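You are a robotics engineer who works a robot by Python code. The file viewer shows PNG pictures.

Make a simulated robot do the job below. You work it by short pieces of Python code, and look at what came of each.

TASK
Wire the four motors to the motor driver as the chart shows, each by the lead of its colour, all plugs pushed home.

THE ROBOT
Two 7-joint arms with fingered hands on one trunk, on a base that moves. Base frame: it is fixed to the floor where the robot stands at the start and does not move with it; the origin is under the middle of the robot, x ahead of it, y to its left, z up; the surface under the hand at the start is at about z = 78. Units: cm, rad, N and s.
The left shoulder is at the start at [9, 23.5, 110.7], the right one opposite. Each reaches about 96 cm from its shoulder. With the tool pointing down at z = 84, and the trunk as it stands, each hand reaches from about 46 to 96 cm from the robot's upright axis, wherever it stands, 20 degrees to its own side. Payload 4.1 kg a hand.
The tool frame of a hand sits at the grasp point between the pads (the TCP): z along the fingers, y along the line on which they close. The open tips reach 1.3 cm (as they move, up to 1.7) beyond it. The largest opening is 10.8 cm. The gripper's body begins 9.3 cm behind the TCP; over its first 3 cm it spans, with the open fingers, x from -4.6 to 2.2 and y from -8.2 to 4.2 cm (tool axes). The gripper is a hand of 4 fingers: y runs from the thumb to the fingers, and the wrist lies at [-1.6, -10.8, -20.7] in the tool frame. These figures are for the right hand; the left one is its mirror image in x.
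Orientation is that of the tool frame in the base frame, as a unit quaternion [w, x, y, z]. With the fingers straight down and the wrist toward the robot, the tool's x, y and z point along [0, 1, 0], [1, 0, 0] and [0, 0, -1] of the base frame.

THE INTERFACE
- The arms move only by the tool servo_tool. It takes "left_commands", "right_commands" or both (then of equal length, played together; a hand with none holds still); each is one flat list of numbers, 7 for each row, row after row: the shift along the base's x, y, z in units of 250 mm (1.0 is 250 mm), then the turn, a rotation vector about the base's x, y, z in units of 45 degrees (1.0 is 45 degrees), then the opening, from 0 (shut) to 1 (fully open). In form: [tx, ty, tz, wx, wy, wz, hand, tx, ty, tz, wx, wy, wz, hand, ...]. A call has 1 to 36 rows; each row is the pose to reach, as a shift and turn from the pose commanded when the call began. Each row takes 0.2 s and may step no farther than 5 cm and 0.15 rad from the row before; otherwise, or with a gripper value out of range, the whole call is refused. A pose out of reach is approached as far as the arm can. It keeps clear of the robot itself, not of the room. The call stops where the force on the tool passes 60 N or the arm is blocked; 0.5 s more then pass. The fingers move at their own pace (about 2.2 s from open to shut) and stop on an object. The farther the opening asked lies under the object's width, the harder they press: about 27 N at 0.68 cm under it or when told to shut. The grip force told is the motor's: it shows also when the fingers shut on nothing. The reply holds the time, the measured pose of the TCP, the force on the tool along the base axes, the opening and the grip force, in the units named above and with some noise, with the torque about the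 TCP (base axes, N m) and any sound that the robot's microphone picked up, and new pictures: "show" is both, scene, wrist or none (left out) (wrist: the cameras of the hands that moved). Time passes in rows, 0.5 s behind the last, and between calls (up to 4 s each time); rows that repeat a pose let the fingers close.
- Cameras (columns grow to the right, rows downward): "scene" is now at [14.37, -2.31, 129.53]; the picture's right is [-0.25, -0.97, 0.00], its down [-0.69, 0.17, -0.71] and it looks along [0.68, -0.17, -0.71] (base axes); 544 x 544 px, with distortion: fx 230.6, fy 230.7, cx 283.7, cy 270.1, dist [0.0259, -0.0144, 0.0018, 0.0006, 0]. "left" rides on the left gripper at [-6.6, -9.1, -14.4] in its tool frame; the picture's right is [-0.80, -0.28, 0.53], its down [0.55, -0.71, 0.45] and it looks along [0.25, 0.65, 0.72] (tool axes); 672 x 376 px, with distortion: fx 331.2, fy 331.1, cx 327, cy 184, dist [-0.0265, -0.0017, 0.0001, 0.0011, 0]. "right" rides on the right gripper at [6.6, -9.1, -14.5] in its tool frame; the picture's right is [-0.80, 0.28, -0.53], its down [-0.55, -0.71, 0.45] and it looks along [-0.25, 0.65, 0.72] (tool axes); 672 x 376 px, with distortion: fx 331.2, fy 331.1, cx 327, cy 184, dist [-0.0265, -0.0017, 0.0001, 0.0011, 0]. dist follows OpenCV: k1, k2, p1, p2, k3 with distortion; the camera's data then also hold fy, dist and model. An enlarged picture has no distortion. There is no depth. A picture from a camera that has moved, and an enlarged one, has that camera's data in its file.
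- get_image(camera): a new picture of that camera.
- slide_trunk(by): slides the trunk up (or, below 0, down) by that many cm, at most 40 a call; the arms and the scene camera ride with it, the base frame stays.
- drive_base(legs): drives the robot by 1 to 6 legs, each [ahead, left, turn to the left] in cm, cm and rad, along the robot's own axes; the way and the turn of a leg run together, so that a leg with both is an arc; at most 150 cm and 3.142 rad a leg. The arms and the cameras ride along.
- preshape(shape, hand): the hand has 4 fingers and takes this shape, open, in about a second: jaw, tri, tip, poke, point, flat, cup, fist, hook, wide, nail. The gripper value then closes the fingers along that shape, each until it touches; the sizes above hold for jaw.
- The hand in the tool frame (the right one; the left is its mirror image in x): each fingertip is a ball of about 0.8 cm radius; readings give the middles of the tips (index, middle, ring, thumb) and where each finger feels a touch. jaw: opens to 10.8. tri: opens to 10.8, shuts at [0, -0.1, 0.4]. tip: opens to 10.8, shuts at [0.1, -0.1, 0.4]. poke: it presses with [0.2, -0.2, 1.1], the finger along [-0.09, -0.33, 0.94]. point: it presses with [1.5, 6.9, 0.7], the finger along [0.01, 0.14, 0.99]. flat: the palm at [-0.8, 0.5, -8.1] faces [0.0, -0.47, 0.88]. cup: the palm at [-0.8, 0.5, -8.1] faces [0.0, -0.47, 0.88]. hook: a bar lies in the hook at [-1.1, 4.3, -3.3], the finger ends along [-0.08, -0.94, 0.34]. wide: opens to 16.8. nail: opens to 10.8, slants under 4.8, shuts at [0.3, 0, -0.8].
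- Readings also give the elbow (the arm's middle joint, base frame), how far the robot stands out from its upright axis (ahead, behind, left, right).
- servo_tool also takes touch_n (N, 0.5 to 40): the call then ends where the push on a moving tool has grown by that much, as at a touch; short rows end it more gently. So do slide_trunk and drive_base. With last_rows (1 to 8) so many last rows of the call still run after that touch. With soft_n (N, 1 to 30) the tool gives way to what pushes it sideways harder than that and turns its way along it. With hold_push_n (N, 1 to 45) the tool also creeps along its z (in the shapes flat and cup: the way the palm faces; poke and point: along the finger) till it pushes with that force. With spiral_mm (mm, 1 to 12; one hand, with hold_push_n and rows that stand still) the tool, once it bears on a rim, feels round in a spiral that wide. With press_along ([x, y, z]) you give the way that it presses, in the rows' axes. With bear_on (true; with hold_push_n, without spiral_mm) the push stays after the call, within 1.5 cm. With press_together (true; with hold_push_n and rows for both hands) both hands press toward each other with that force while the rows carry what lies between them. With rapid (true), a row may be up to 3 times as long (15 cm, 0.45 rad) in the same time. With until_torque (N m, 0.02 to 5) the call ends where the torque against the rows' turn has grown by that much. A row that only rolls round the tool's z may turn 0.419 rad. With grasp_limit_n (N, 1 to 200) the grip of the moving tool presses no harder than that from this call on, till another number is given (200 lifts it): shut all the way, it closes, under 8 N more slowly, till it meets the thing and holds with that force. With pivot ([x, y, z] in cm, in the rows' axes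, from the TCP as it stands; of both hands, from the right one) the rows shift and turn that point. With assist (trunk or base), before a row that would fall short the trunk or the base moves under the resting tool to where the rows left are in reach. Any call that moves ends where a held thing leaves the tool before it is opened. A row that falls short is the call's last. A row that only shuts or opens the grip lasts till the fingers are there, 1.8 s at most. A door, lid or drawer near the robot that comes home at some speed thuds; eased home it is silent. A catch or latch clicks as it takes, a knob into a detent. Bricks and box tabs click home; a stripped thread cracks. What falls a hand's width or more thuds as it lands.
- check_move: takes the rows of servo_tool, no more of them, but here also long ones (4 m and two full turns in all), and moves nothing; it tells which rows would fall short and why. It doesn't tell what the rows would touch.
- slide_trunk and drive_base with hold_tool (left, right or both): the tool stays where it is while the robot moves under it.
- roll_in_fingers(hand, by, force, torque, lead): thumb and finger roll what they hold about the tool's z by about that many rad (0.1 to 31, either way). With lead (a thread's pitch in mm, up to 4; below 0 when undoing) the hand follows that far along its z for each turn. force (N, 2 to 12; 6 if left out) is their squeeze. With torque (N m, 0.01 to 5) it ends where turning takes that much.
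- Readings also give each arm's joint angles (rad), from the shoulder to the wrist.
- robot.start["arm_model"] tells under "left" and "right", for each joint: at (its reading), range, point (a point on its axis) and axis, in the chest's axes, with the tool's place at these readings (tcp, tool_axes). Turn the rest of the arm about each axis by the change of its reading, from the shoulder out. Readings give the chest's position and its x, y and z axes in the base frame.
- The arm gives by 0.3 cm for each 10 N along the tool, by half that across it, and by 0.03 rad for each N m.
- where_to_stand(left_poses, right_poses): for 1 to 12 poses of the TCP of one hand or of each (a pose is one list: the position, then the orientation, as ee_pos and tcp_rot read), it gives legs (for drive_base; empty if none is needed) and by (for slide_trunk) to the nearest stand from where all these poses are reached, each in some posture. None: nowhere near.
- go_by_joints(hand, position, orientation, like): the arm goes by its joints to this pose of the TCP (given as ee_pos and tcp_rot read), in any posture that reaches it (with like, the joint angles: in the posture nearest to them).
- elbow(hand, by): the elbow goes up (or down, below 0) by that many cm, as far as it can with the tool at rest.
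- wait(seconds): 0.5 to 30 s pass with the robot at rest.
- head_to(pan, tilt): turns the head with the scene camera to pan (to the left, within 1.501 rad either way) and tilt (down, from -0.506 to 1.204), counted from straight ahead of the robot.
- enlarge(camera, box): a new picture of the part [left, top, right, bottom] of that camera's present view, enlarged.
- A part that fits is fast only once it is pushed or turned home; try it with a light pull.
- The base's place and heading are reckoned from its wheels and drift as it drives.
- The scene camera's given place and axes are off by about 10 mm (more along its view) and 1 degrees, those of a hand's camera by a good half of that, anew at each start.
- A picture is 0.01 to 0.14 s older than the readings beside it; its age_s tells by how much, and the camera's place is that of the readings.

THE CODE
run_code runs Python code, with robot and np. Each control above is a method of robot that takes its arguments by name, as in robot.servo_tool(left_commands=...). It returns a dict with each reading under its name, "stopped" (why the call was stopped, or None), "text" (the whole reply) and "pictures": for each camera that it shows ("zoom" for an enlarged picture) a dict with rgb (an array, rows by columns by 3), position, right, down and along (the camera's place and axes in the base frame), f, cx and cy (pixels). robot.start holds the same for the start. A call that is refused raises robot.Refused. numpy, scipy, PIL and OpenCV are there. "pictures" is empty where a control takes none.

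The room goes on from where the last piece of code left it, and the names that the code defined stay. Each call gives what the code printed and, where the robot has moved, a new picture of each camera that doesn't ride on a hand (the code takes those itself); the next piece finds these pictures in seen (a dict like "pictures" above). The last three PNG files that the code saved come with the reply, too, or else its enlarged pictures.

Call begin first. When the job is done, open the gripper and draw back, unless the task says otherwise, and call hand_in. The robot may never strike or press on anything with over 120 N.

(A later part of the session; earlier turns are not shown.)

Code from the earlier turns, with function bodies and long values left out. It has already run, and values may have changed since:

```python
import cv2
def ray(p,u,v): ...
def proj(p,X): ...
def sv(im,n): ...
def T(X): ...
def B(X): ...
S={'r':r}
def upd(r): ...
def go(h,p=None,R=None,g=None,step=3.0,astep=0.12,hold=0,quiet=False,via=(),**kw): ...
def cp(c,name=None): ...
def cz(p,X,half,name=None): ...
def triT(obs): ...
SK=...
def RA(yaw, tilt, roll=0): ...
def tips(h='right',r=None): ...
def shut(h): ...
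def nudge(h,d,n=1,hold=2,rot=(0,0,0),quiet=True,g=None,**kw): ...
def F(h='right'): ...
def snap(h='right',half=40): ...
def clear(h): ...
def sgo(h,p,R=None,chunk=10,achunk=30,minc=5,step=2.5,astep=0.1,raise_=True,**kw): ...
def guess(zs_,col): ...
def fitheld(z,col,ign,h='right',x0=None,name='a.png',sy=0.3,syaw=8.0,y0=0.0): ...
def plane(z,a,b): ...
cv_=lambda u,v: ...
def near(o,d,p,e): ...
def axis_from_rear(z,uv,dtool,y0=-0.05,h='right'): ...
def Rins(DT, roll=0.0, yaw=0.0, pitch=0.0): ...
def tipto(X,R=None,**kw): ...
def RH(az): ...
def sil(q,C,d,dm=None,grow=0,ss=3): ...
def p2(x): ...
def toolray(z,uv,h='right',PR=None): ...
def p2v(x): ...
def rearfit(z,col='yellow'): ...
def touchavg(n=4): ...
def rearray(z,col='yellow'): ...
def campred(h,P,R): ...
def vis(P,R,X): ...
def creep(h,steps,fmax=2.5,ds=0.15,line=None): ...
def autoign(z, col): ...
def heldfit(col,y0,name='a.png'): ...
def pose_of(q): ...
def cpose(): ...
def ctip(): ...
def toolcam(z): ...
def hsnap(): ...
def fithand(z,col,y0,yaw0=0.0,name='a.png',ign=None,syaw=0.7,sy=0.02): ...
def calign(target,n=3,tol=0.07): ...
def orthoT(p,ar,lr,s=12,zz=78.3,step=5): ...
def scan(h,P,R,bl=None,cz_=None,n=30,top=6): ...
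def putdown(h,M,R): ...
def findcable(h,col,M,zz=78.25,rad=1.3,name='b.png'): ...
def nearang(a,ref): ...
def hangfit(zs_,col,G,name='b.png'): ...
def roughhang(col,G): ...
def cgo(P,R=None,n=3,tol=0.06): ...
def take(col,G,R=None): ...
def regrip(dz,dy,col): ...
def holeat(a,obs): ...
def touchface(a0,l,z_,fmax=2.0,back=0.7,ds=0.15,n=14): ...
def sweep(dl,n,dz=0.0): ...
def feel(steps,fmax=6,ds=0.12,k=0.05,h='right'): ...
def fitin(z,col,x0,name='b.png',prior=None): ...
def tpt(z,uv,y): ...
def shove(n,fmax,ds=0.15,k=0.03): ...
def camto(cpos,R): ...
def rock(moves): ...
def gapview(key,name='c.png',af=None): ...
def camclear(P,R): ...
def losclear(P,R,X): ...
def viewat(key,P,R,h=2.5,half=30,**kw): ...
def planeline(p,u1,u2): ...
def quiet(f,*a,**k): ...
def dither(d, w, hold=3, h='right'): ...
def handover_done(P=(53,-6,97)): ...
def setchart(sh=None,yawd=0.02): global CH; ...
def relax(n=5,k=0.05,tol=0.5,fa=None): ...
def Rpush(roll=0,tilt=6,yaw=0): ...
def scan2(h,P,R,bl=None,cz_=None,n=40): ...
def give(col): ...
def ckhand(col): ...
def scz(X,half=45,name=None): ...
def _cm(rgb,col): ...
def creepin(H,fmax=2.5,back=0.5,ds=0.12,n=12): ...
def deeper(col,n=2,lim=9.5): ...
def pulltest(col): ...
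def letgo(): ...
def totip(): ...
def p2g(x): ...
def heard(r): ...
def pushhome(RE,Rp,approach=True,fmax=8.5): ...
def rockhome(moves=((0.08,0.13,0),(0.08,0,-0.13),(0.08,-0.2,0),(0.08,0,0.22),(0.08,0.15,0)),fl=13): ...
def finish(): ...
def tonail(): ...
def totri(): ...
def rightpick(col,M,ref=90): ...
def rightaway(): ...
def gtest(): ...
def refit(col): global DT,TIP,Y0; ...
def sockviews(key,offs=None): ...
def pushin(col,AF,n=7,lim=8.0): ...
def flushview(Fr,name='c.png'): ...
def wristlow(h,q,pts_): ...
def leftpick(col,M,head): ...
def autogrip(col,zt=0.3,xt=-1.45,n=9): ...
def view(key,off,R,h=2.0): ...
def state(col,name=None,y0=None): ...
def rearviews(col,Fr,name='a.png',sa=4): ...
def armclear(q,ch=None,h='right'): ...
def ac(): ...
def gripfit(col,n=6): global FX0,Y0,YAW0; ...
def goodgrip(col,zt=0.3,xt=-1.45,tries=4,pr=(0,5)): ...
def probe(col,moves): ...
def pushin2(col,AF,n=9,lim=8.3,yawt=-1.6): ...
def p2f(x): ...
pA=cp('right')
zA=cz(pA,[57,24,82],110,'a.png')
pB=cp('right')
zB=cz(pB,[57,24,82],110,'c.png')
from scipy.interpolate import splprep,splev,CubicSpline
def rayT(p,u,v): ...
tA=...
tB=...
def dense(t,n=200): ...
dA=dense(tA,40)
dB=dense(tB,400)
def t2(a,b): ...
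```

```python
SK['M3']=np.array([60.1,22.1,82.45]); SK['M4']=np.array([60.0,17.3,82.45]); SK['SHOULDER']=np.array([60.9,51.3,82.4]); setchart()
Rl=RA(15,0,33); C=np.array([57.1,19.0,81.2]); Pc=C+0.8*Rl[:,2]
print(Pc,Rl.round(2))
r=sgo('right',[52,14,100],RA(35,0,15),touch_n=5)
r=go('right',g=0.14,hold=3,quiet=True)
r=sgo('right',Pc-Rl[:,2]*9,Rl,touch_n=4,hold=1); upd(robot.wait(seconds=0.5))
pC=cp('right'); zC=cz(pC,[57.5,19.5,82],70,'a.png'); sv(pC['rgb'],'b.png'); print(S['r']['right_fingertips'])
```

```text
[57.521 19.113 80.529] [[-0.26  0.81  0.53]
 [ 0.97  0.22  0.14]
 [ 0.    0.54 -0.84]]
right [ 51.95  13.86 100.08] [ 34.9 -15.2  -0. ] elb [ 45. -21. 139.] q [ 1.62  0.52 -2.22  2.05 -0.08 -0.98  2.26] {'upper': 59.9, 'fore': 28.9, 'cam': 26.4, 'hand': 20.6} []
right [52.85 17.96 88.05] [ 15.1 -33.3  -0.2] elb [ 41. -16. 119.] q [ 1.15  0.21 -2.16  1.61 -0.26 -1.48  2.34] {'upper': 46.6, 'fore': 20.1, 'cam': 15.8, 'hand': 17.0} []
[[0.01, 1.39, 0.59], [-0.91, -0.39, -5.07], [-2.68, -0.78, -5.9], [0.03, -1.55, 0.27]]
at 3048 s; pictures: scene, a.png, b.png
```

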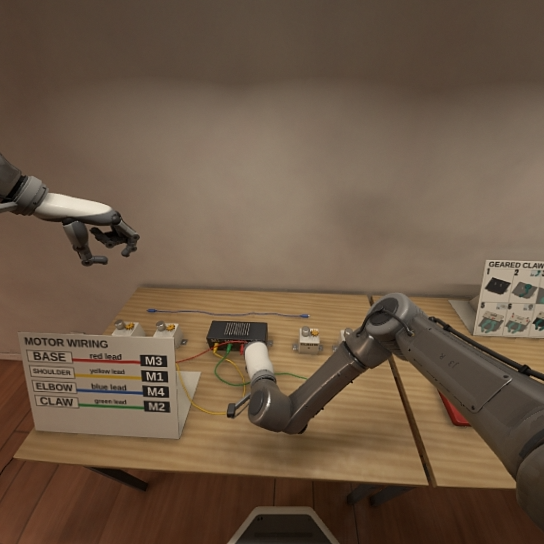

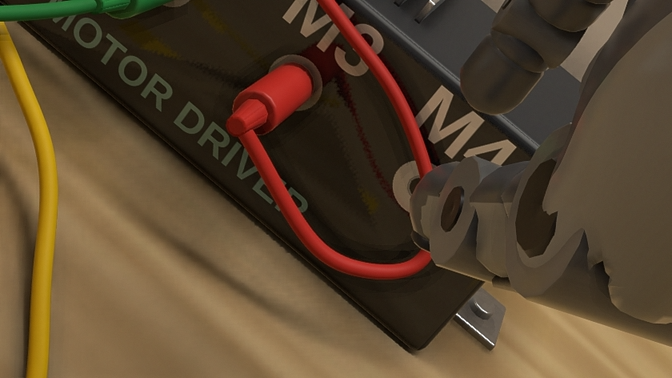

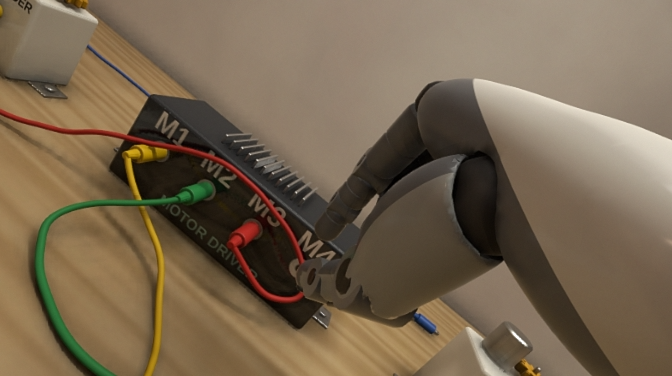

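```python
def match(z1,t1,z2,t2_,n=16):
    d1=dense(np.array(t1,float),n); d2=dense(np.array(t2_,float),300); R2=[rayT(z2,*q) for q in d2]; out=[]
    for (u,v) in d1:
        o1,e1=rayT(z1,u,v); res=[]
        for o2,e2 in R2:
            nn=np.cross(e1,e2); t=np.linalg.lstsq(np.c_[e1,-e2],o2-o1,rcond=None)[0]; res.append(((o2-o1)@nn/np.linalg.norm(nn),o1+t[0]*e1))
        ds=np.array([x[0] for x in res]); idx=np.nonzero(ds[1:]*ds[:-1]<0)[0]
        print(int(u),int(v),[res[i][1].round(1) for i in idx if 77<res[i][1][2]<90 and 52<res[i][1][0]<62])
tC=[(240,130),(262,165),(290,215),(318,250),(360,268),(400,271),(425,258)]
match(zC,tC,zB,tB[:7]); print(); match(zC,tC,zA,tA[:7],10)
print(); tC2=[(428,180),(420,140),(400,100),(370,55),(330,8)]
match(zC,tC2,zB,tB[4:12],8)
```

```text
240 130 []
249 144 [array([56.8, 22. , 81.7])]
258 158 [array([56.9, 21.6, 81.5])]
266 173 [array([57. , 21.2, 81.3])]
275 188 [array([57. , 20.8, 81. ])]
283 203 [array([57.1, 20.3, 80.8])]
292 218 [array([57.2, 19.9, 80.6])]
302 233 [array([57.2, 19.5, 80.4])]
313 246 [array([57.3, 19. , 80.2])]
327 255 [array([57.3, 18.5, 80.2])]
342 262 [array([57.4, 18.1, 80.3])]
359 267 [array([57.5, 17.6, 80.4]), array([61.6, 17.1, 77.7])]
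376 271 [array([57.7, 17.2, 80.6]), array([61.1, 16.7, 78.3])]
394 271 [array([57.9, 16.8, 80.8]), array([60.5, 16.3, 79.1])]
410 267 [array([58. , 16.5, 81.1]), array([59.9, 16.1, 79.9])]
425 258 [array([58. , 16.4, 81.6]), array([59.4, 16.1, 80.8])]

240 130 [array([56.7, 22.4, 82. ])]
255 154 [array([56.8, 21.7, 81.6])]
269 178 [array([56.9, 21. , 81.2]), array([61.9, 21.2, 78. ])]
283 203 [array([57.1, 20.3, 80.8]), array([61.6, 20.3, 77.8])]
298 228 [array([57.2, 19.6, 80.4]), array([61.3, 19.4, 77.6])]
317 249 [array([57.4, 18.8, 80.1]), array([60.8, 18.6, 77.7])]
342 262 [array([57.6, 18.1, 80.2]), array([60.2, 17.8, 78.4])]
371 270 [array([57.9, 17.3, 80.3]), array([59.3, 17.1, 79.4])]
399 271 []
425 258 [array([57.2, 16.5, 82.1]), array([58.7, 16.2, 81.2])]

428 180 [array([59.6, 17.5, 82.7])]
423 151 [array([59.5, 18.1, 83.3])]
413 124 [array([59.6, 18.9, 83.8])]
399 99 [array([59.6, 19.6, 84.1])]
384 75 [array([59.6, 20.4, 84.4])]
367 51 [array([59.6, 21.2, 84.6])]
349 29 [array([59.6, 22. , 84.8])]
330 7 [array([59.6, 22.8, 85. ])]
at 3048 s; pictures: none, as the robot has not moved
```

```python
Pc=np.array([57.4,19.1,80.1])
r=go('right',Pc-Rl[:,2]*3.5,Rl,step=1.0,touch_n=2.5,hold=1,quiet=True); cgo(Pc-Rl[:,2]*3.5); im0=hsnap()['rgb']
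r=go('right',Pc-Rl[:,2]*1.2,Rl,step=0.4,touch_n=2,hold=2); im1=hsnap()['rgb']
def ovl(z,pts):
    im=z['rgb'].copy()
    for u,v in proj(z,B(np.array(pts))): cv2.circle(im,(int(u),int(v)),3,(0,255,255),-1)
    return im
LS=[(57.0,21.2,81.3),(57.1,20.3,80.8),(57.2,19.5,80.4),(57.35,18.8,80.15),(57.5,18.1,80.25)]
z=snap('right',50); sv(np.vstack([im0,ovl(z,LS)]),'a.png'); print(cpose()[0],F())
```

```text
at [55.565 18.607 82.935] want [55.559 18.607 83.035]
stopped: None t 3054.7
  right P [56.7  18.9  81.09] ypr [ 15.  -32.7   0.1] F [-0.8  1.  -0.1] Tq [ 0.02 -0.    0.01] w 1.3 g 0.1 elb [ 37. -15. 114.]
  >> left_mean force: [0.08, 0.05, 0.03]
  >> right_mean force: [0.08, -0.28, 0.03]
  >> right joints allow a turn about the tool's z of: [1.571, -1.745]
[56.656 18.948 80.99 ] [ 0.19  -0.221  0.03 ]
at 3055 s; pictures: scene, a.png
```

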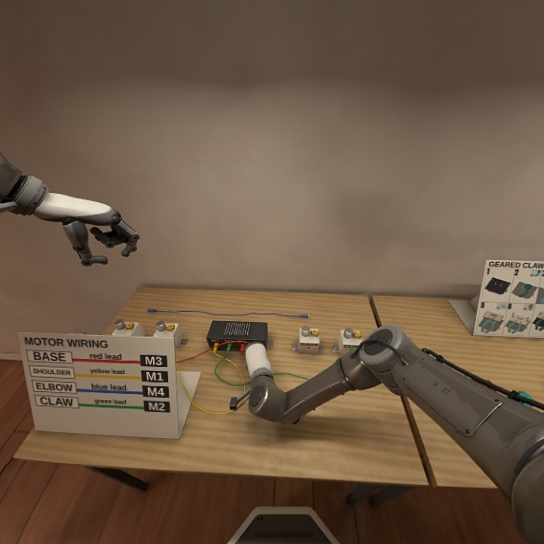

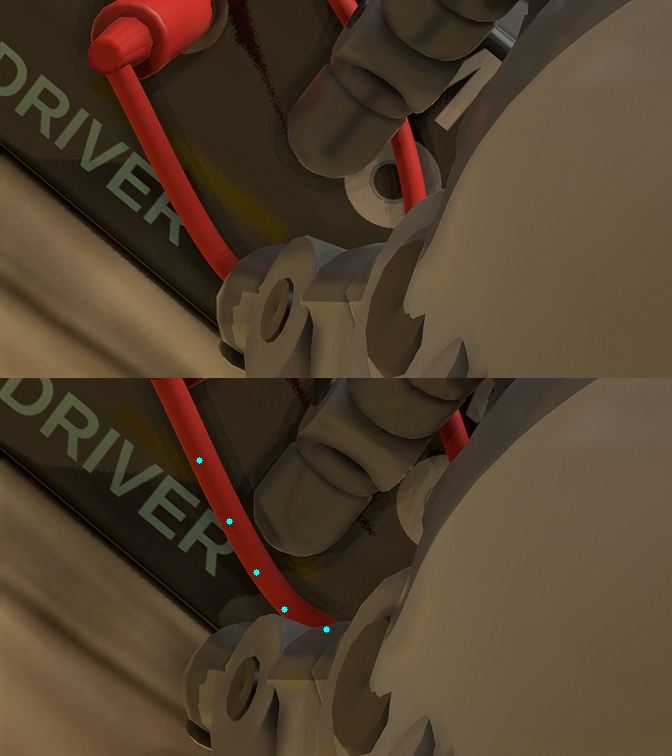

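```python
r=go('right',[57.5,18.85,80.1],Rl,step=0.3,touch_n=2,hold=2); im0=snap('right',50)['rgb']; print(cpose()[0],F(),tips()[[0,3]])
r=go('right',g=0.0,hold=5,grasp_limit_n=3); print(r['right_fingertips'],r.get('right_touch'))
sv(np.vstack([im0,snap('right',50)['rgb']]),'a.png')
```

```text
stopped: stopped in row 5 (right hand): the force on the tool changed by as much as was asked; the commanded pose now lies on the row's line, as far along as the tool got t 3056.3
  right P [57.14 18.95 80.38] ypr [ 14.9 -32.8   0. ] F [ 0.3 -0.4  0.4] Tq [0. 0. 0.] w 1.36 g 0.0 elb [ 36. -15. 112.]
  >> right joints allow a turn about the tool's z of: [1.396, -1.745]
  >> stopped in row 5 (right hand): the force on the tool changed by as much as was asked; the commanded pose now lies on the row's line, as far along as the tool got
[57.191 18.913 80.331] [ 0.301 -0.412  0.4  ] [[58.574 19.439 80.699]
 [56.018 18.686 79.313]]
stopped: None t 3058.4
  right P [57.13 18.97 80.38] ypr [ 15.  -32.7   0.1] F [-0.3 -0.1  0.3] Tq [ 0.    0.   -0.02] w 0.0 g 3.0 elb [ 36. -15. 112.]
  >> left_mean force: [-0.03, -0.08, 0.07]
  >> right_mean force: [-0.17, -0.14, -0.03]
  >> right joints allow a turn about the tool's z of: [1.396, -1.745]
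[[0.19, 0.37, 0.56], [-1.0, -0.41, -5.73], [-2.71, -0.64, -6.5], [0.09, -0.7, 0.4]] None
at 3058 s; pictures: scene, a.png
```

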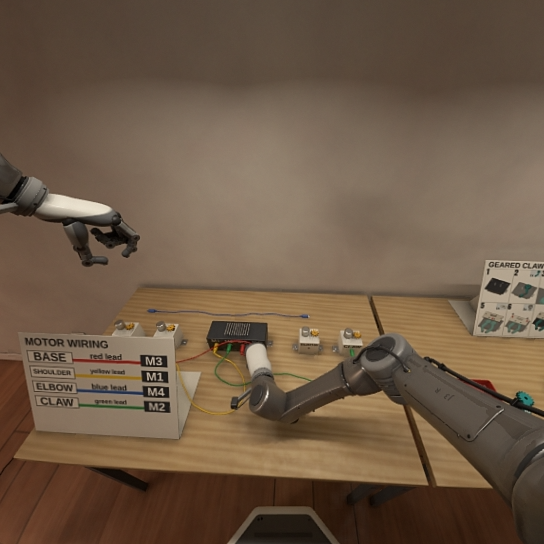

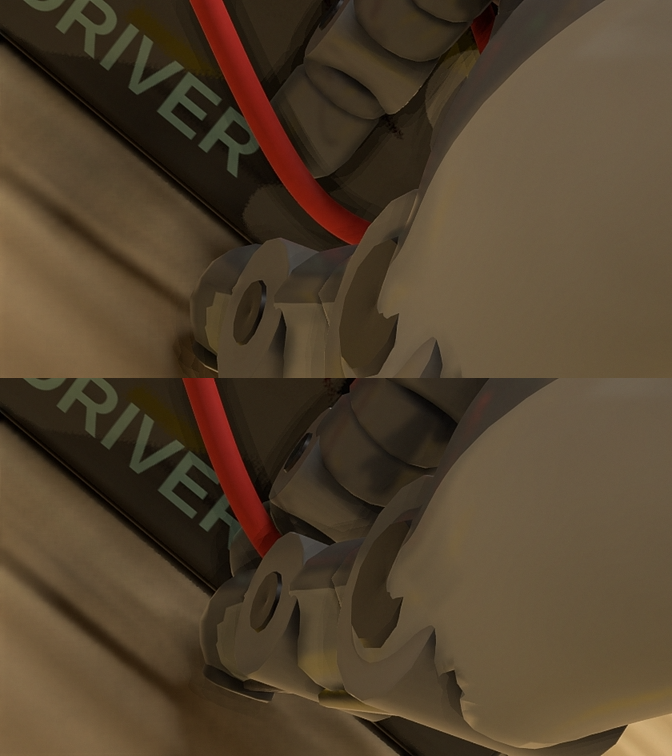

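```python
for p,Rr in (([55.6,19.2,80.6],RA(15,0,30)),([54.2,19.8,81.0],RA(12,0,24)),([53.2,21.0,81.3],RA(10,0,18))):
    r=go('right',p,Rr,step=0.5,astep=0.05,touch_n=3,hold=2,quiet=True); print(cpose()[0],F().round(1),r['right_fingertips'][0],r['right_fingertips'][3])
    if r['stopped']: break
cp('right','a.png'); r=robot.enlarge(camera='scene',box=[170,300,320,420]); sv(r['pictures']['zoom']['rgb'],'b.png')
```

```text
[55.74  19.182 80.486] [-0.5  0.1  0.5] [0.19, 0.37, 0.56] [0.09, -0.7, 0.4]
[54.308 19.946 80.825] [ 0.7 -0.3 -0.4] [0.19, 0.37, 0.56] [0.09, -0.7, 0.4]
stopped: stopped in row 6 (right hand): the force on the tool changed by as much as was asked; the commanded pose now lies on the row's line, as far along as the tool got t 3062.8
  right P [53.3  20.91 81.14] ypr [ 10.2 -18.   -0.7] F [ 1.  -0.2 -0.4] Tq [-0.01 -0.02 -0.01] w 0.0 g 3.4 elb [ 37. -14. 114.]
  >> left_mean force: [-0.02, 0.13, -0.82]
  >> right_mean force: [3.03, -1.43, 0.1]
  >> right joints allow a turn about the tool's z of: [1.047, -3.142]
  >> stopped in row 6 (right hand): the force on the tool changed by as much as was asked; the commanded pose now lies on the row's line, as far along as the tool got
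[53.292 20.866 81.096] [ 3.4 -0.   0.1] [0.18, 0.49, 0.45] [0.09, -0.7, 0.4]
at 3063 s; pictures: scene, a.png, b.png
```

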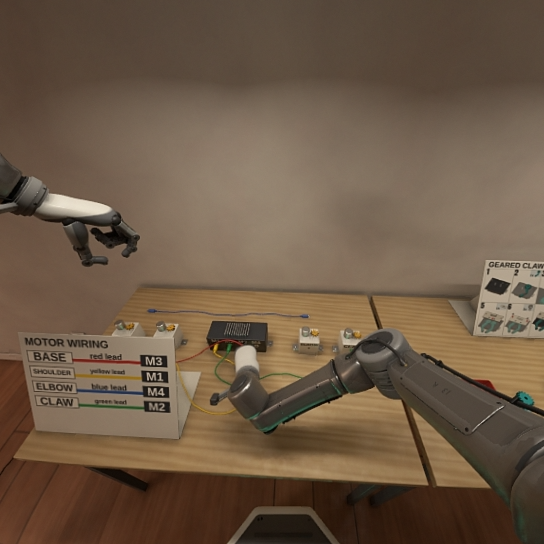

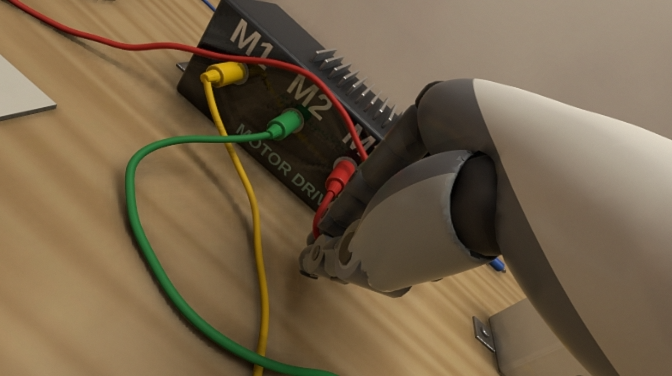

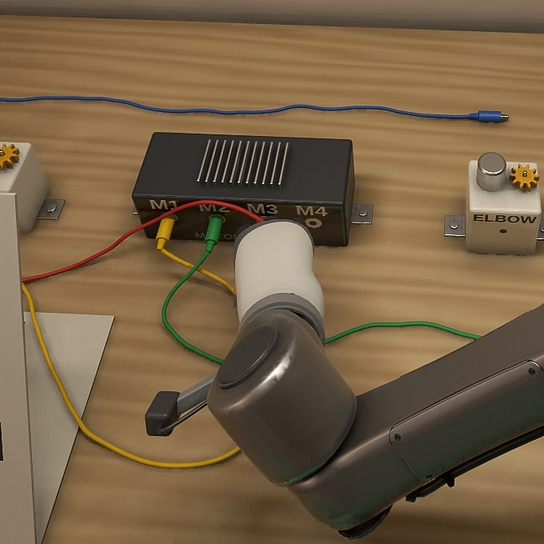

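```python
r=go('right',[54.3,20.6,80.9],RA(10,0,16),step=0.5,hold=2,quiet=True); print(cpose()[0],F().round(1))
r=go('right',[54.5,20.8,80.3],RA(10,0,8),step=0.3,astep=0.04,hold=2,touch_n=3,quiet=True); print(cpose()[0],F().round(1))
r=go('right',g=0.1,hold=3,quiet=True); im0=snap('right',60)['rgb']
r=go('right',[53.5,21,79.9],RA(10,0,5),step=0.4,astep=0.04,hold=2,touch_n=2.5,quiet=True); print(cpose()[0],F().round(1),tips()[[0,3]].round(1))
sv(np.vstack([im0,snap('right',60)['rgb']]),'a.png')
```

```text
[54.247 20.65  81.037] [-1.3 -0.4 -0.4]
[54.385 20.952 80.36 ] [-0.9  0.3 -0.2]
stopped: stopped in row 4 (right hand): the force on the tool changed by as much as was asked; the commanded pose now lies on the row's line, as far along as the tool got t 3068.3
  right P [53.99 20.78 80.02] ypr [ 9.5 -6.5 -0.2] F [-0.1  0.   0.5] Tq [ 0.02 -0.    0.02] w 0.88 g 0.1 elb [ 38. -13. 114.]
  >> right_touch: [[0.63, 2.9, -2.42], -, -, -]
  >> right joints allow a turn about the tool's z of: [1.047, -2.269]
  >> stopped in row 4 (right hand): the force on the tool changed by as much as was asked; the commanded pose now lies on the row's line, as far along as the tool got
[54.033 20.799 80.103] [-0.1  0.   0.5] [[55.5 21.  79.7]
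 [52.6 20.5 79.6]]
at 3068 s; pictures: scene, a.png
```

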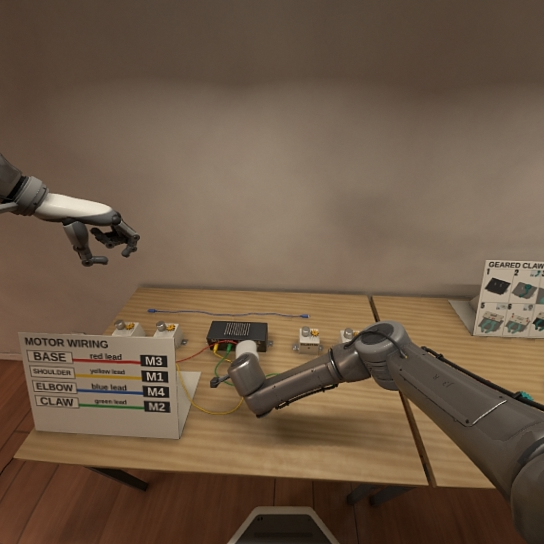

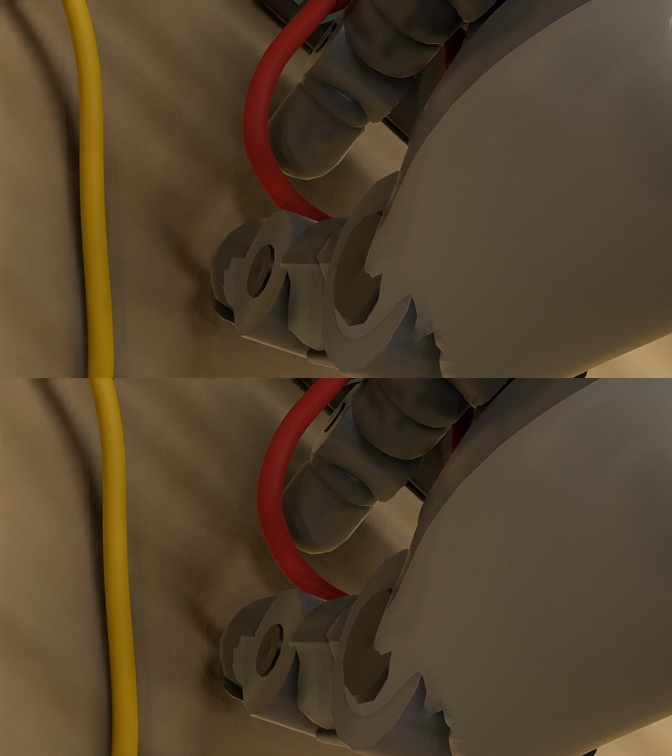

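```python
ims=[]
for p,Rr in (([52.6,20.6,79.8],RA(10,0,4)),([51,20.5,79.7],RA(10,0,0)),([49.3,20.8,79.7],RA(10,0,-3))):
    r=go('right',p,Rr,step=0.4,astep=0.04,hold=2,touch_n=3,quiet=True); print(cpose()[0],F().round(1),r.get('right_touch')); ims.append(cp('right')['rgb'])
    if r['stopped']: break
sv(np.vstack(ims),'a.png')
```

```text
[52.575 20.834 79.919] [-0.   0.  -0.1] None
stopped: stopped in row 7 (right hand): the force on the tool changed by as much as was asked; the commanded pose now lies on the row's line, as far along as the tool got t 3072.0
  right P [50.96 20.62 79.73] ypr [10.  -0.1  0.1] F [3.2 1.2 0.5] Tq [ 0.02  0.04 -0.01] w 1.11 g 0.1 elb [ 38. -14. 115.]
  >> left_mean force: [-0.07, 0.23, -0.19]
  >> right_mean force: [2.66, -0.62, 0.81]
  >> right joints allow a turn about the tool's z of: [1.222, -2.269]
  >> stopped in row 7 (right hand): the force on the tool changed by as much as was asked; the commanded pose now lies on the row's line, as far along as the tool got
[50.946 20.584 79.794] [2.7 0.6 0.8] None
at 3072 s; pictures: scene, a.png
```

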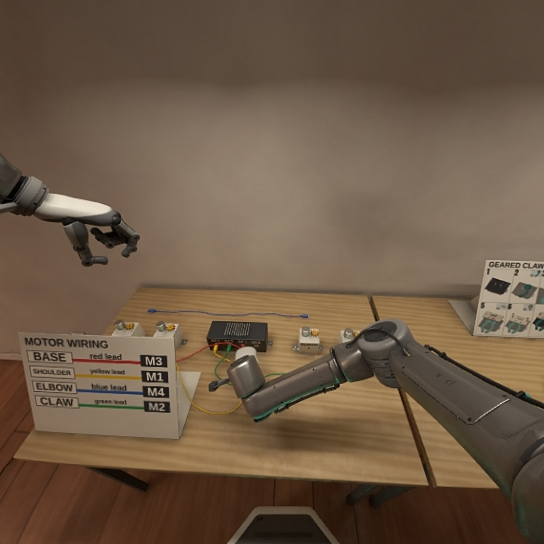

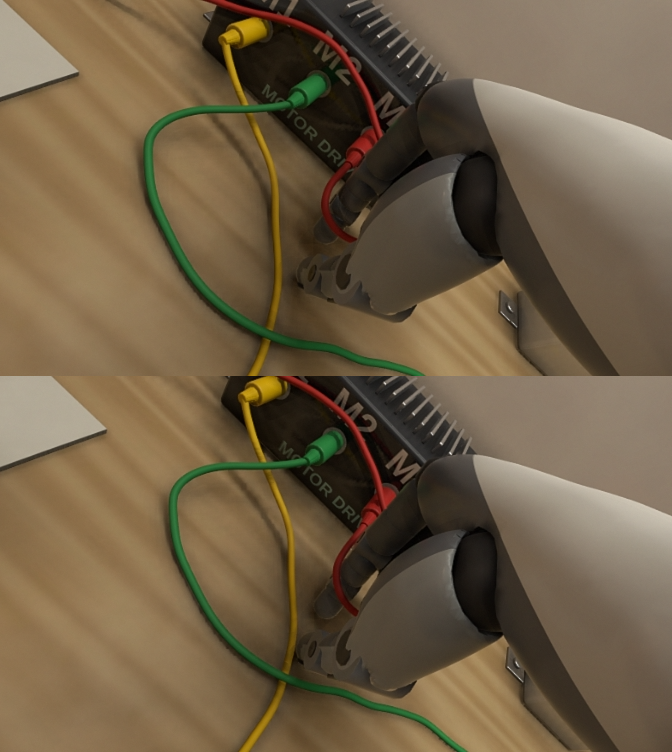

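```python
r=go('right',[52.3,20.5,79.9],RA(10,0,4),step=0.4,astep=0.04,hold=2,quiet=True); print(cpose()[0],F().round(1))
r=go('right',g=0.18,hold=2,quiet=True)
r=go('right',[52.2,20.4,82],RA(10,0,12),step=0.5,astep=0.05,hold=1,touch_n=3,quiet=True); print(cpose()[0],F().round(1)); im0=cp('right')['rgb']
r=go('right',[50.5,20,88],RA(10,0,15),step=0.8,astep=0.05,hold=1,touch_n=3,quiet=True); print(cpose()[0],F().round(1)); upd(robot.wait(seconds=0.5))
pC=cp('right'); zC=cz(pC,[56,25,82],110); sv(np.vstack([im0,pC['rgb']]),'a.png')
```

```text
[52.241 20.513 79.746] [-0.2 -0.   0.2]
[52.139 20.506 82.032] [-0.1 -0.3  0.2]
[50.415 20.102 88.068] [-0.4 -0.1  0.2]
at 3079 s; pictures: scene, a.png
```

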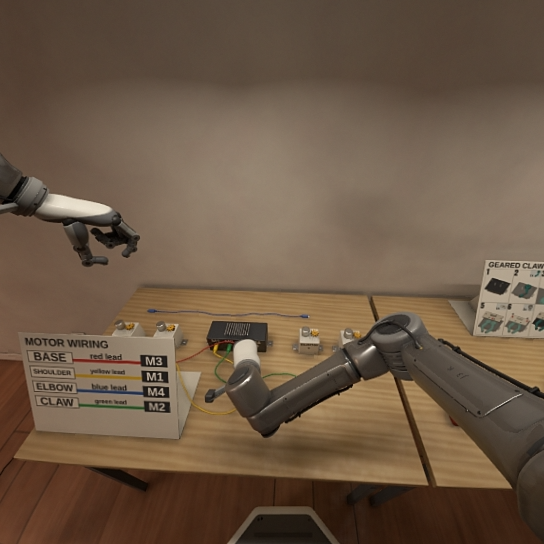

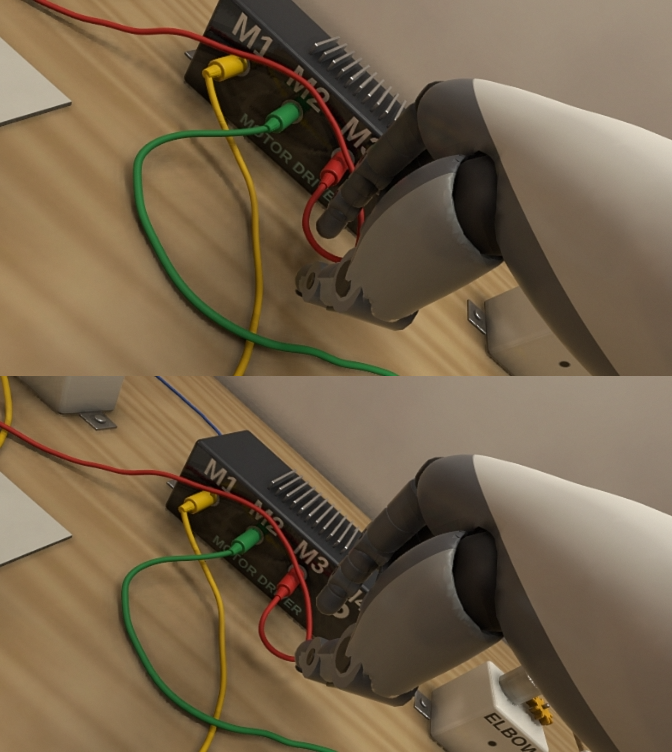

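```python
r=sgo('right',[52,16,100],RA(40,0,5),touch_n=5)
r=sgo('right',[54,20,104],RA(60,0,-10),touch_n=5,hold=1); upd(robot.wait(seconds=0.5))
pB=cp('right'); zB=cz(pB,[56,24,82],100,'b.png')
r=sgo('right',[53,6,98],RA(75,0,0),touch_n=5,hold=1); upd(robot.wait(seconds=0.5))
pA=cp('right'); zA=cz(pA,[56,24,82],100,'a.png'); sv(zC['rgb'],'c.png')
```

```text
right [52.03 15.97 99.96] [40.  -4.8  0.2] elb [ 44. -25. 132.] q [ 1.36  0.57 -1.82  2.01  0.33 -0.93  1.59] {'upper': 59.8, 'fore': 26.3, 'cam': 24.3, 'hand': 18.0} []
right [ 54.19  20.14 104.02] [59.6 10.1 -0.1] elb [ 45. -15. 145.] q [ 1.79  0.41 -1.99  1.81  1.12 -0.51  1.04] {'upper': 57.8, 'fore': 24.3, 'cam': 23.2, 'hand': 14.2} []
right [52.96  5.91 98.07] [74.9 -0.2  0.1] elb [ 42. -32. 139.] q [ 1.51  0.78 -2.04  1.96  0.69 -0.25  0.8 ] {'upper': 66.0, 'fore': 36.5, 'cam': 37.6, 'hand': 27.0} []
at 3097 s; pictures: scene, b.png, a.png, c.png
```

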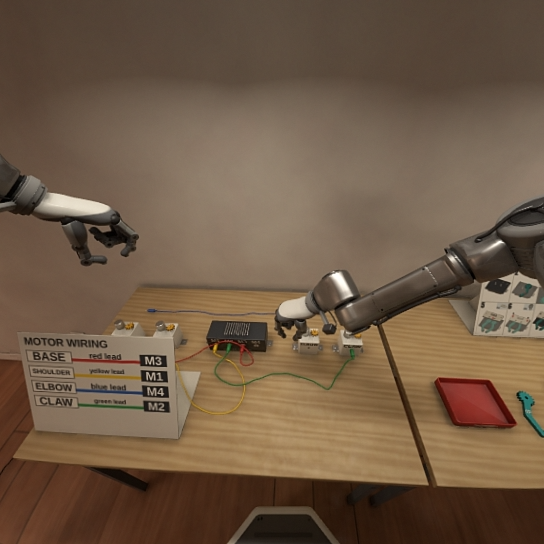

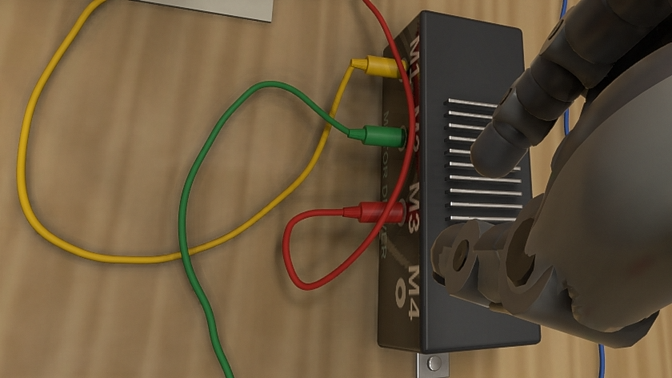

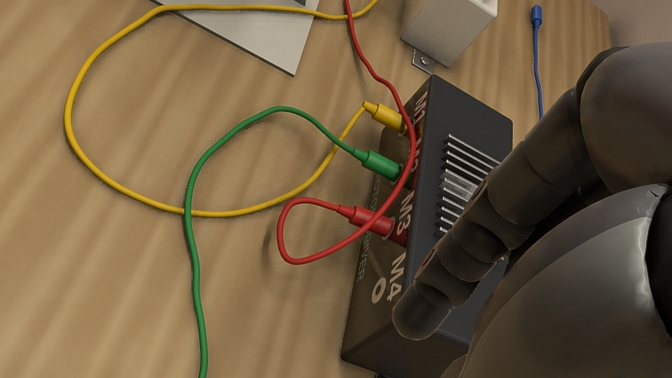

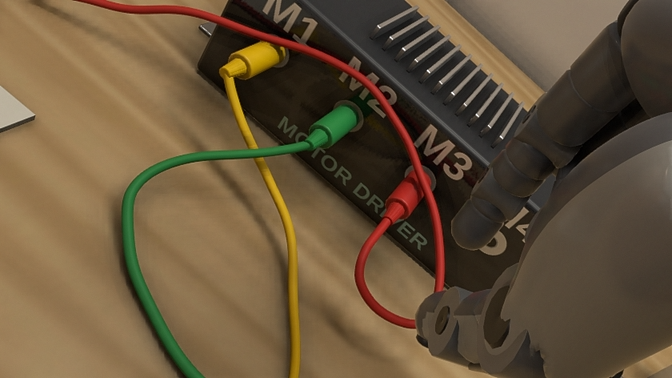

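```python
tA=[(338,208),(318,202),(298,200),(285,212),(281,235),(284,254),(298,262),(325,253),(355,237),(380,214),(402,186),(413,155),(410,125),(395,95),(372,70),(357,45)]
tB=[(343,212),(320,212),(300,216),(288,232),(286,255),(293,277),(307,287),(330,276),(357,254),(380,225),(398,190),(409,150),(411,110),(403,70),(388,35),(368,3)]
match(zA,tA,zB,tB,26)
```

```text
338 208 [array([54.2, 18.7, 87. ])]
322 203 [array([55. , 22.4, 82. ]), array([53.1, 18.2, 87.5])]
305 199 [array([54. , 22.3, 81.8]), array([52.4, 18.5, 86.8])]
291 204 [array([53.2, 21.8, 81.5]), array([52.4, 19.7, 84.3])]
282 218 [array([53.2, 21.4, 80.2]), array([52.9, 20.5, 81.5])]
281 234 [array([53.1, 19.5, 81.3])]
282 251 [array([53.6, 18.8, 80.7])]
295 261 [array([54.3, 18.2, 81.1])]
311 259 [array([55.2, 18.5, 81.4])]
326 252 [array([55.9, 19. , 82. ])]
341 244 [array([56.6, 19.6, 82.5])]
355 236 [array([57.3, 20.3, 82.8])]
367 226 [array([57.9, 21.2, 83.2])]
379 214 [array([58.3, 22. , 83.7])]
390 202 [array([59. , 23.4, 83.7])]
399 189 []
407 174 []
412 159 []
413 142 [array([57. , 23.2, 89.5]), array([59.4, 27.6, 85.4])]
410 126 [array([59.6, 30. , 84.5])]
404 111 [array([59.3, 31.9, 83.8])]
396 96 [array([58.9, 33.9, 83. ])]
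385 84 [array([58.5, 35.9, 81.8])]
374 72 []
364 60 []
357 45 []
at 3097 s; pictures: none, as the robot has not moved
```

```python
Rl=RA(-15,0,12); C=np.array([55.5,18.7,81.65]); Pc=C-Rl@np.array([0.1,-0.1,0.1])
r=sgo('right',[52,14,96],RA(20,0,10),touch_n=5)
r=go('right',g=0.12,hold=2,quiet=True)
r=sgo('right',Pc-Rl[:,2]*6,Rl,touch_n=4,hold=1)
r=go('right',Pc-Rl[:,2]*2.2,Rl,step=0.8,touch_n=3,hold=1,quiet=True); cgo(Pc-Rl[:,2]*2.2)
LS=[(54.3,18.2,81.1),(55.2,18.5,81.4),(55.9,19,82),(56.6,19.6,82.5)]
im0=ovl(snap('right',55),LS)
r=go('right',Pc,Rl,step=0.4,touch_n=3,hold=2); sv(np.vstack([im0,ovl(snap('right',55),LS)]),'a.png'); print(clear('right'))
```

```text
right [52.1  14.21 95.92] [ 20.2 -10.3   0. ] elb [ 39. -26. 118.] q [ 0.99  0.48 -1.59  1.97  0.09 -1.33  1.61] {'upper': 56.9, 'fore': 24.2, 'cam': 21.0, 'hand': 19.4} []
right [54.22 19.15 87.72] [-15.4 -11.9   0.2] elb [ 34. -12. 110.] q [ 0.86  0.07 -1.55  1.44  0.04 -1.67  1.96] {'upper': 43.2, 'fore': 10.0, 'cam': 5.8, 'hand': 12.1} []
at [55.05  18.911 83.916] want [55.107 18.702 83.921]
stopped: None t 3112.5
  right P [55.55 18.47 81.75] ypr [-15.1 -12.1  -0.1] F [-0.4  0.1  1. ] Tq [ 0.05 -0.01 -0.01] w 1.17 g 0.0 elb [ 33. -11. 109.]
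  >> left_mean force: [-0.05, 0.07, -0.42]
  >> right_mean force: [0.3, 0.53, -0.08]
  >> right joints allow a turn about the tool's z of: [0.698, -2.967]
{'upper': 42.3, 'fore': 8.9, 'cam': 5.8, 'hand': 11.8}
at 3113 s; pictures: scene, a.png
```

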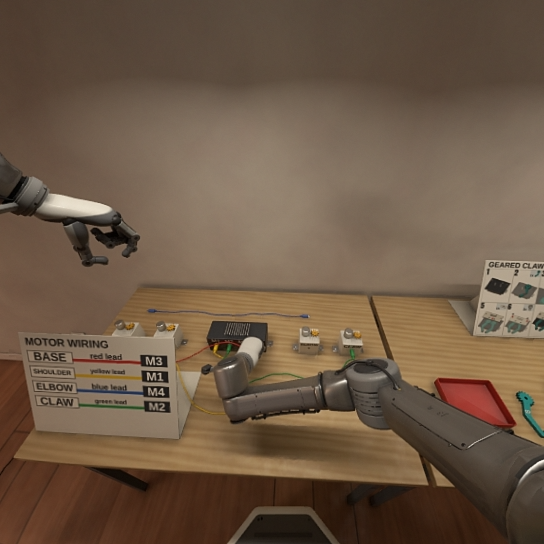

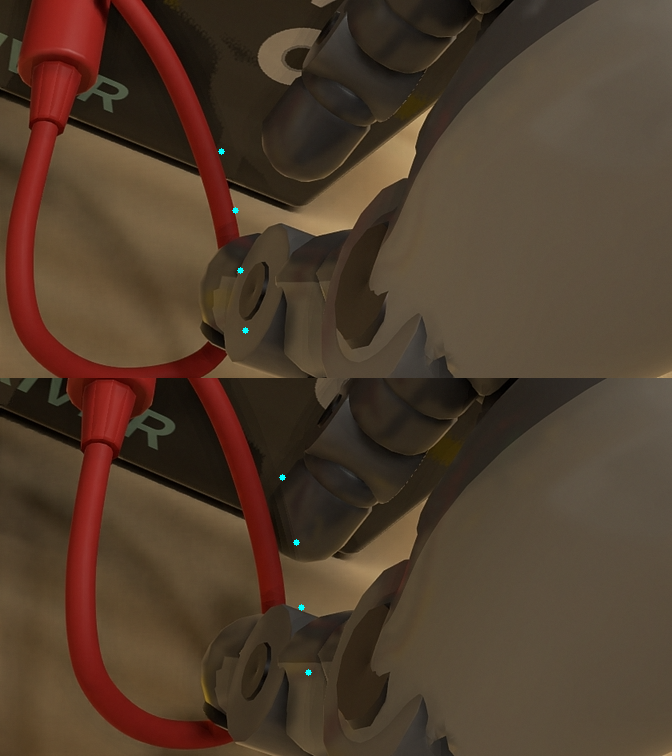

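```python
r=go('right',Pc+Rl[:,2]*0.6+[0,0.1,0],Rl,step=0.3,touch_n=3,hold=2,quiet=True); im0=snap('right',55)['rgb']
r=go('right',g=0.0,hold=5,grasp_limit_n=3,quiet=True); print(r['right_fingertips'],F().round(1)); im1=snap('right',55)['rgb']
r=nudge('right',[-1.2,0.2,1.0],n=3,hold=2,touch_n=3); print(F().round(1)); im2=snap('right',55)['rgb']
sv(np.vstack([im0,im1,im2]),'a.png')
```

```text
[[0.21, 0.77, 0.53], [-0.94, -0.4, -5.74], [-2.68, -0.65, -6.53], [0.12, -0.83, 0.39]] [0.1 0.3 0.2]
[-0.3 -0.5  0.5]
at 3117 s; pictures: scene, a.png
```

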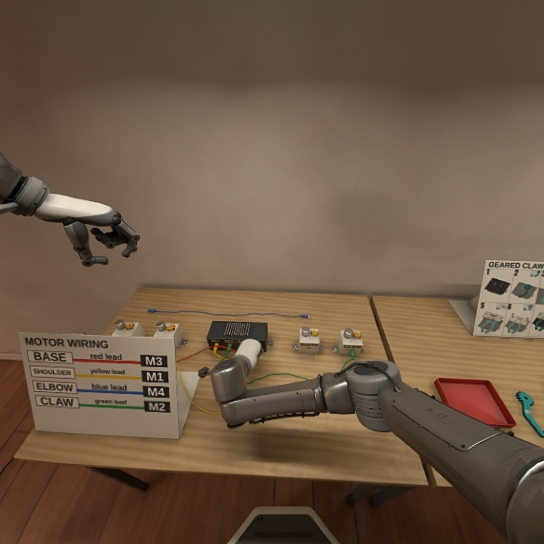

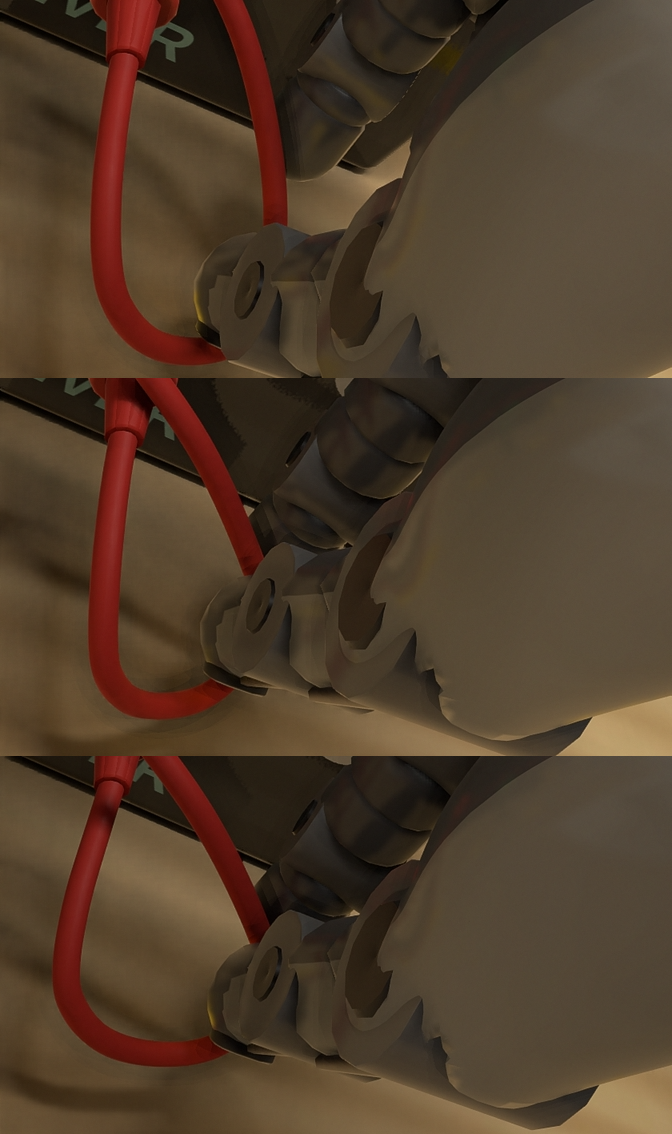

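```python
ims=[]
for p,Rr in (([52.3,20.3,83.3],RA(-5,0,10)),([50.3,22.5,83.3],RA(10,0,6)),([49.3,25,82],RA(22,0,4)),([49.3,25.5,80.6],RA(25,0,4))):
    r=go('right',p,Rr,step=0.7,astep=0.06,hold=2,touch_n=3,quiet=True); print(cpose()[0],F().round(1),clear('right')); ims.append(cp('right')['rgb'])
    if r['stopped']: break
sv(np.vstack([ims[1],ims[-1]]),'a.png')
```

```text
[52.384 20.514 83.457] [-0.2 -0.5  0.4] {'upper': 44.2, 'fore': 11.1, 'cam': 6.9, 'hand': 12.6}
[50.312 22.587 83.533] [-0.6  0.  -0.2] {'upper': 45.1, 'fore': 12.3, 'cam': 8.8, 'hand': 11.9}
[49.537 25.134 82.05 ] [-0.3 -0.1 -0.4] {'upper': 44.4, 'fore': 11.7, 'cam': 9.1, 'hand': 10.3}
[49.216 25.615 80.565] [ 0.1 -0.2  0.2] {'upper': 43.9, 'fore': 11.2, 'cam': 8.9, 'hand': 9.8}
at 3123 s; pictures: scene, a.png
```

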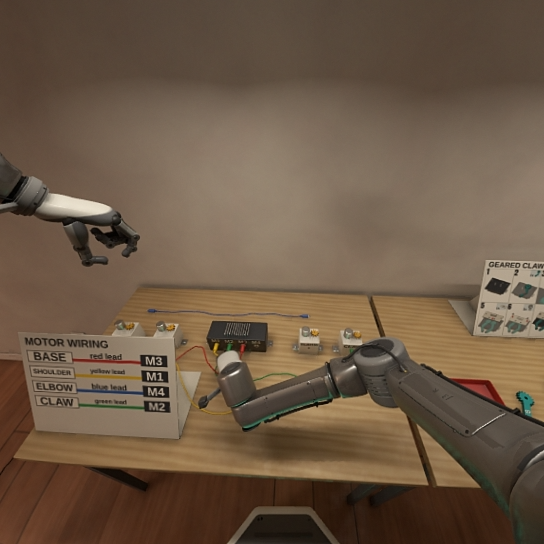

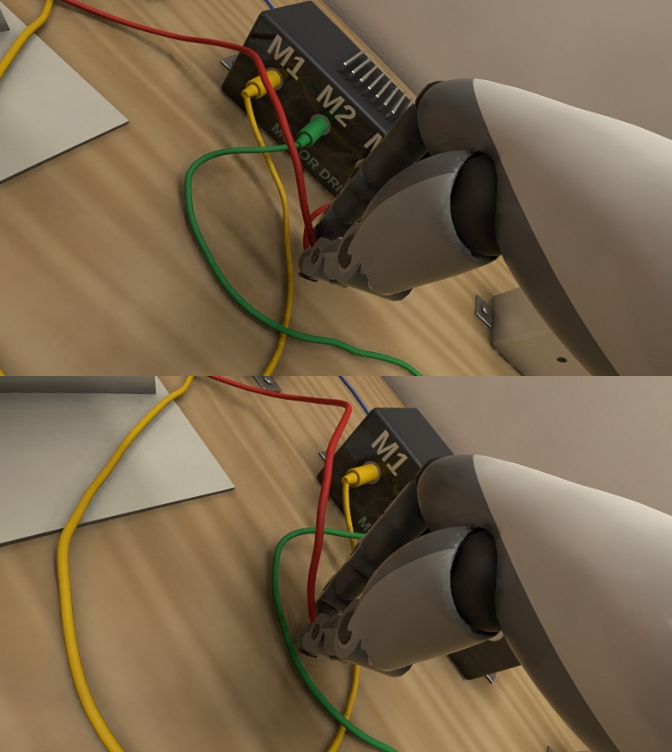

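```python
r=go('right',[49.2,25.7,79.8],RA(25,0,4),step=0.4,hold=1,touch_n=3,quiet=True)
r=go('right',g=0.14,hold=3,quiet=True)
r=nudge('right',[0,0,5],n=5,hold=1,touch_n=3); im0=cp('right')['rgb']
r=sgo('right',[52,18,99],RA(50,0,0),touch_n=5)
r=sgo('right',[53,10,99],RA(75,0,0),touch_n=5,hold=1); upd(robot.wait(seconds=0.5))
pA=cp('right'); zA=cz(pA,[54,24,82],110,'b.png'); sv(im0,'a.png')
Fr=np.array([60.1,24.5,82.45]); Rv=RA(90,0,-15); r=sgo('right',camto([Fr[0]-2.0,Fr[1]-8.4,109.5],Rv),Rv,hold=1,chunk=15,touch_n=5)
z=cz(cp('right'),Fr+[-1.2,0,0],60,'c.png')
```

```text
right [52.08 17.96 98.86] [50.1  0.  -0.2] elb [ 44. -24. 129.] q [ 1.3   0.52 -1.69  1.93  0.55 -0.87  1.22] {'upper': 57.9, 'fore': 24.2, 'cam': 23.0, 'hand': 15.4} []
right [53.25 10.09 99.09] [75.1 -0.2  0.1] elb [ 43. -29. 137.] q [ 1.48  0.72 -1.92  1.94  0.84 -0.36  0.7 ] {'upper': 64.4, 'fore': 32.8, 'cam': 33.7, 'hand': 22.9} []
right [64.8  21.   93.49] [89.9 14.8  0. ] elb [ 43.  -3. 133.] q [ 1.61 -0.01 -2.57  0.66  0.14  0.74  1.76] {'upper': 41.2, 'fore': 21.8, 'cam': 21.3, 'hand': 17.4} []
at 3149 s; pictures: scene, b.png, a.png, c.png
```

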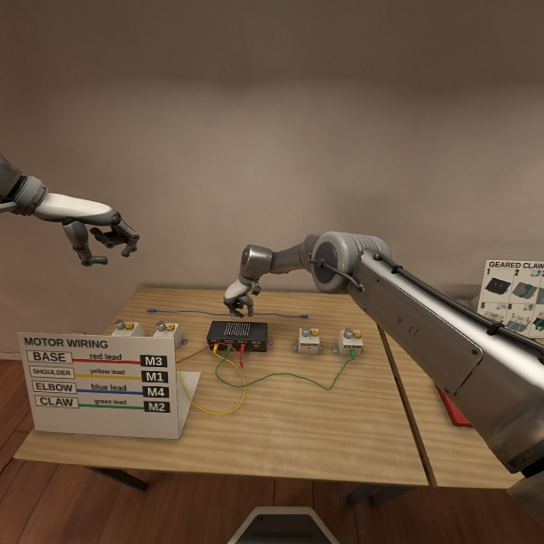

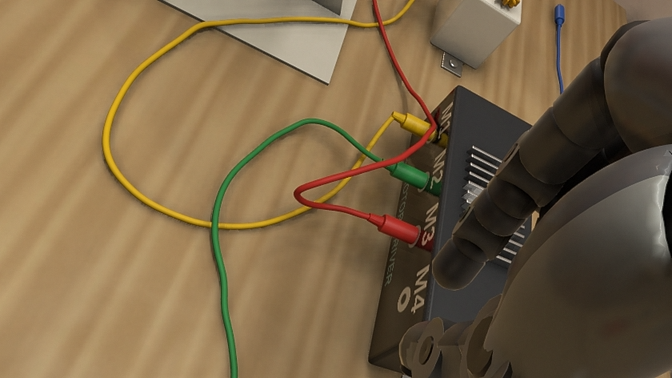

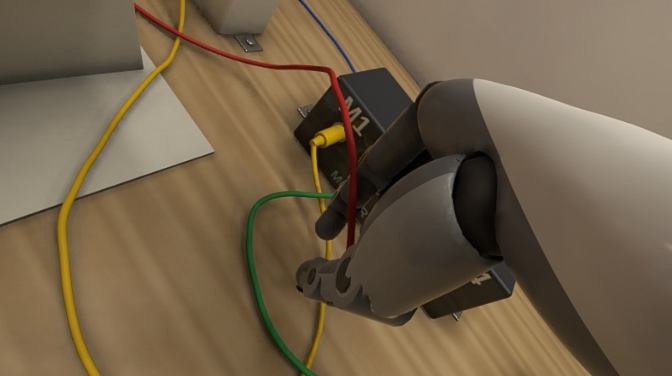

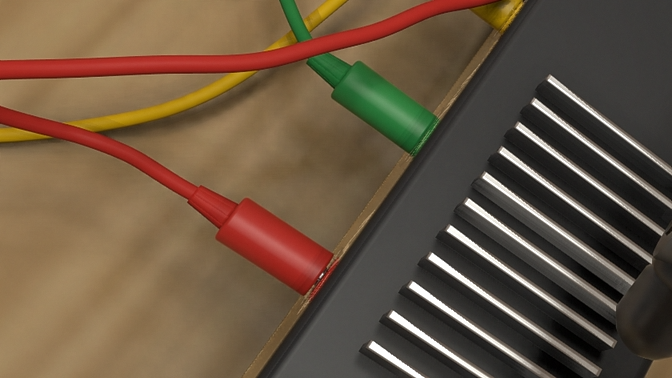

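```python
z=cz(cp('right'),[59.5,22.1,82.45],24,'b.png')
r=sgo('right',[58,14,97],RA(80,0,0),touch_n=5)
go('right',g=0.0,hold=6,grasp_limit_n=25,quiet=True)
xF,RE,zs=rearviews('red',[60.0,22.1,82.45])
```

```text
right [57.78 13.75 97.04] [79.6  0.   0.1] elb [ 46. -21. 139.] q [ 1.6   0.51 -2.17  1.47 -0.19  0.18  1.8 ] {'upper': 59.2, 'fore': 29.5, 'cam': 29.9, 'hand': 20.5} []
right [57.04 10.25 91.43] [75.2  0.1 -0. ] elb [ 44. -24. 135.] q [ 1.47  0.55 -2.16  1.48 -0.21  0.08  1.76] {'upper': 59.5, 'fore': 30.8, 'cam': 31.7, 'hand': 24.0} []
right [56.93 24.74 93.49] [75.1 14.8 -0.2] elb [ 43.  -2. 140.] q [ 1.77 -0.   -2.5   1.1   0.05  0.33  2.13] {'upper': 44.1, 'fore': 14.9, 'cam': 14.5, 'hand': 10.0} []
front [60.285 22.218 82.392 -2.268  0.266] 34.46855910081753
rear [56.627 22.362 82.375]
at 3168 s; pictures: scene, b.png, a.png
```

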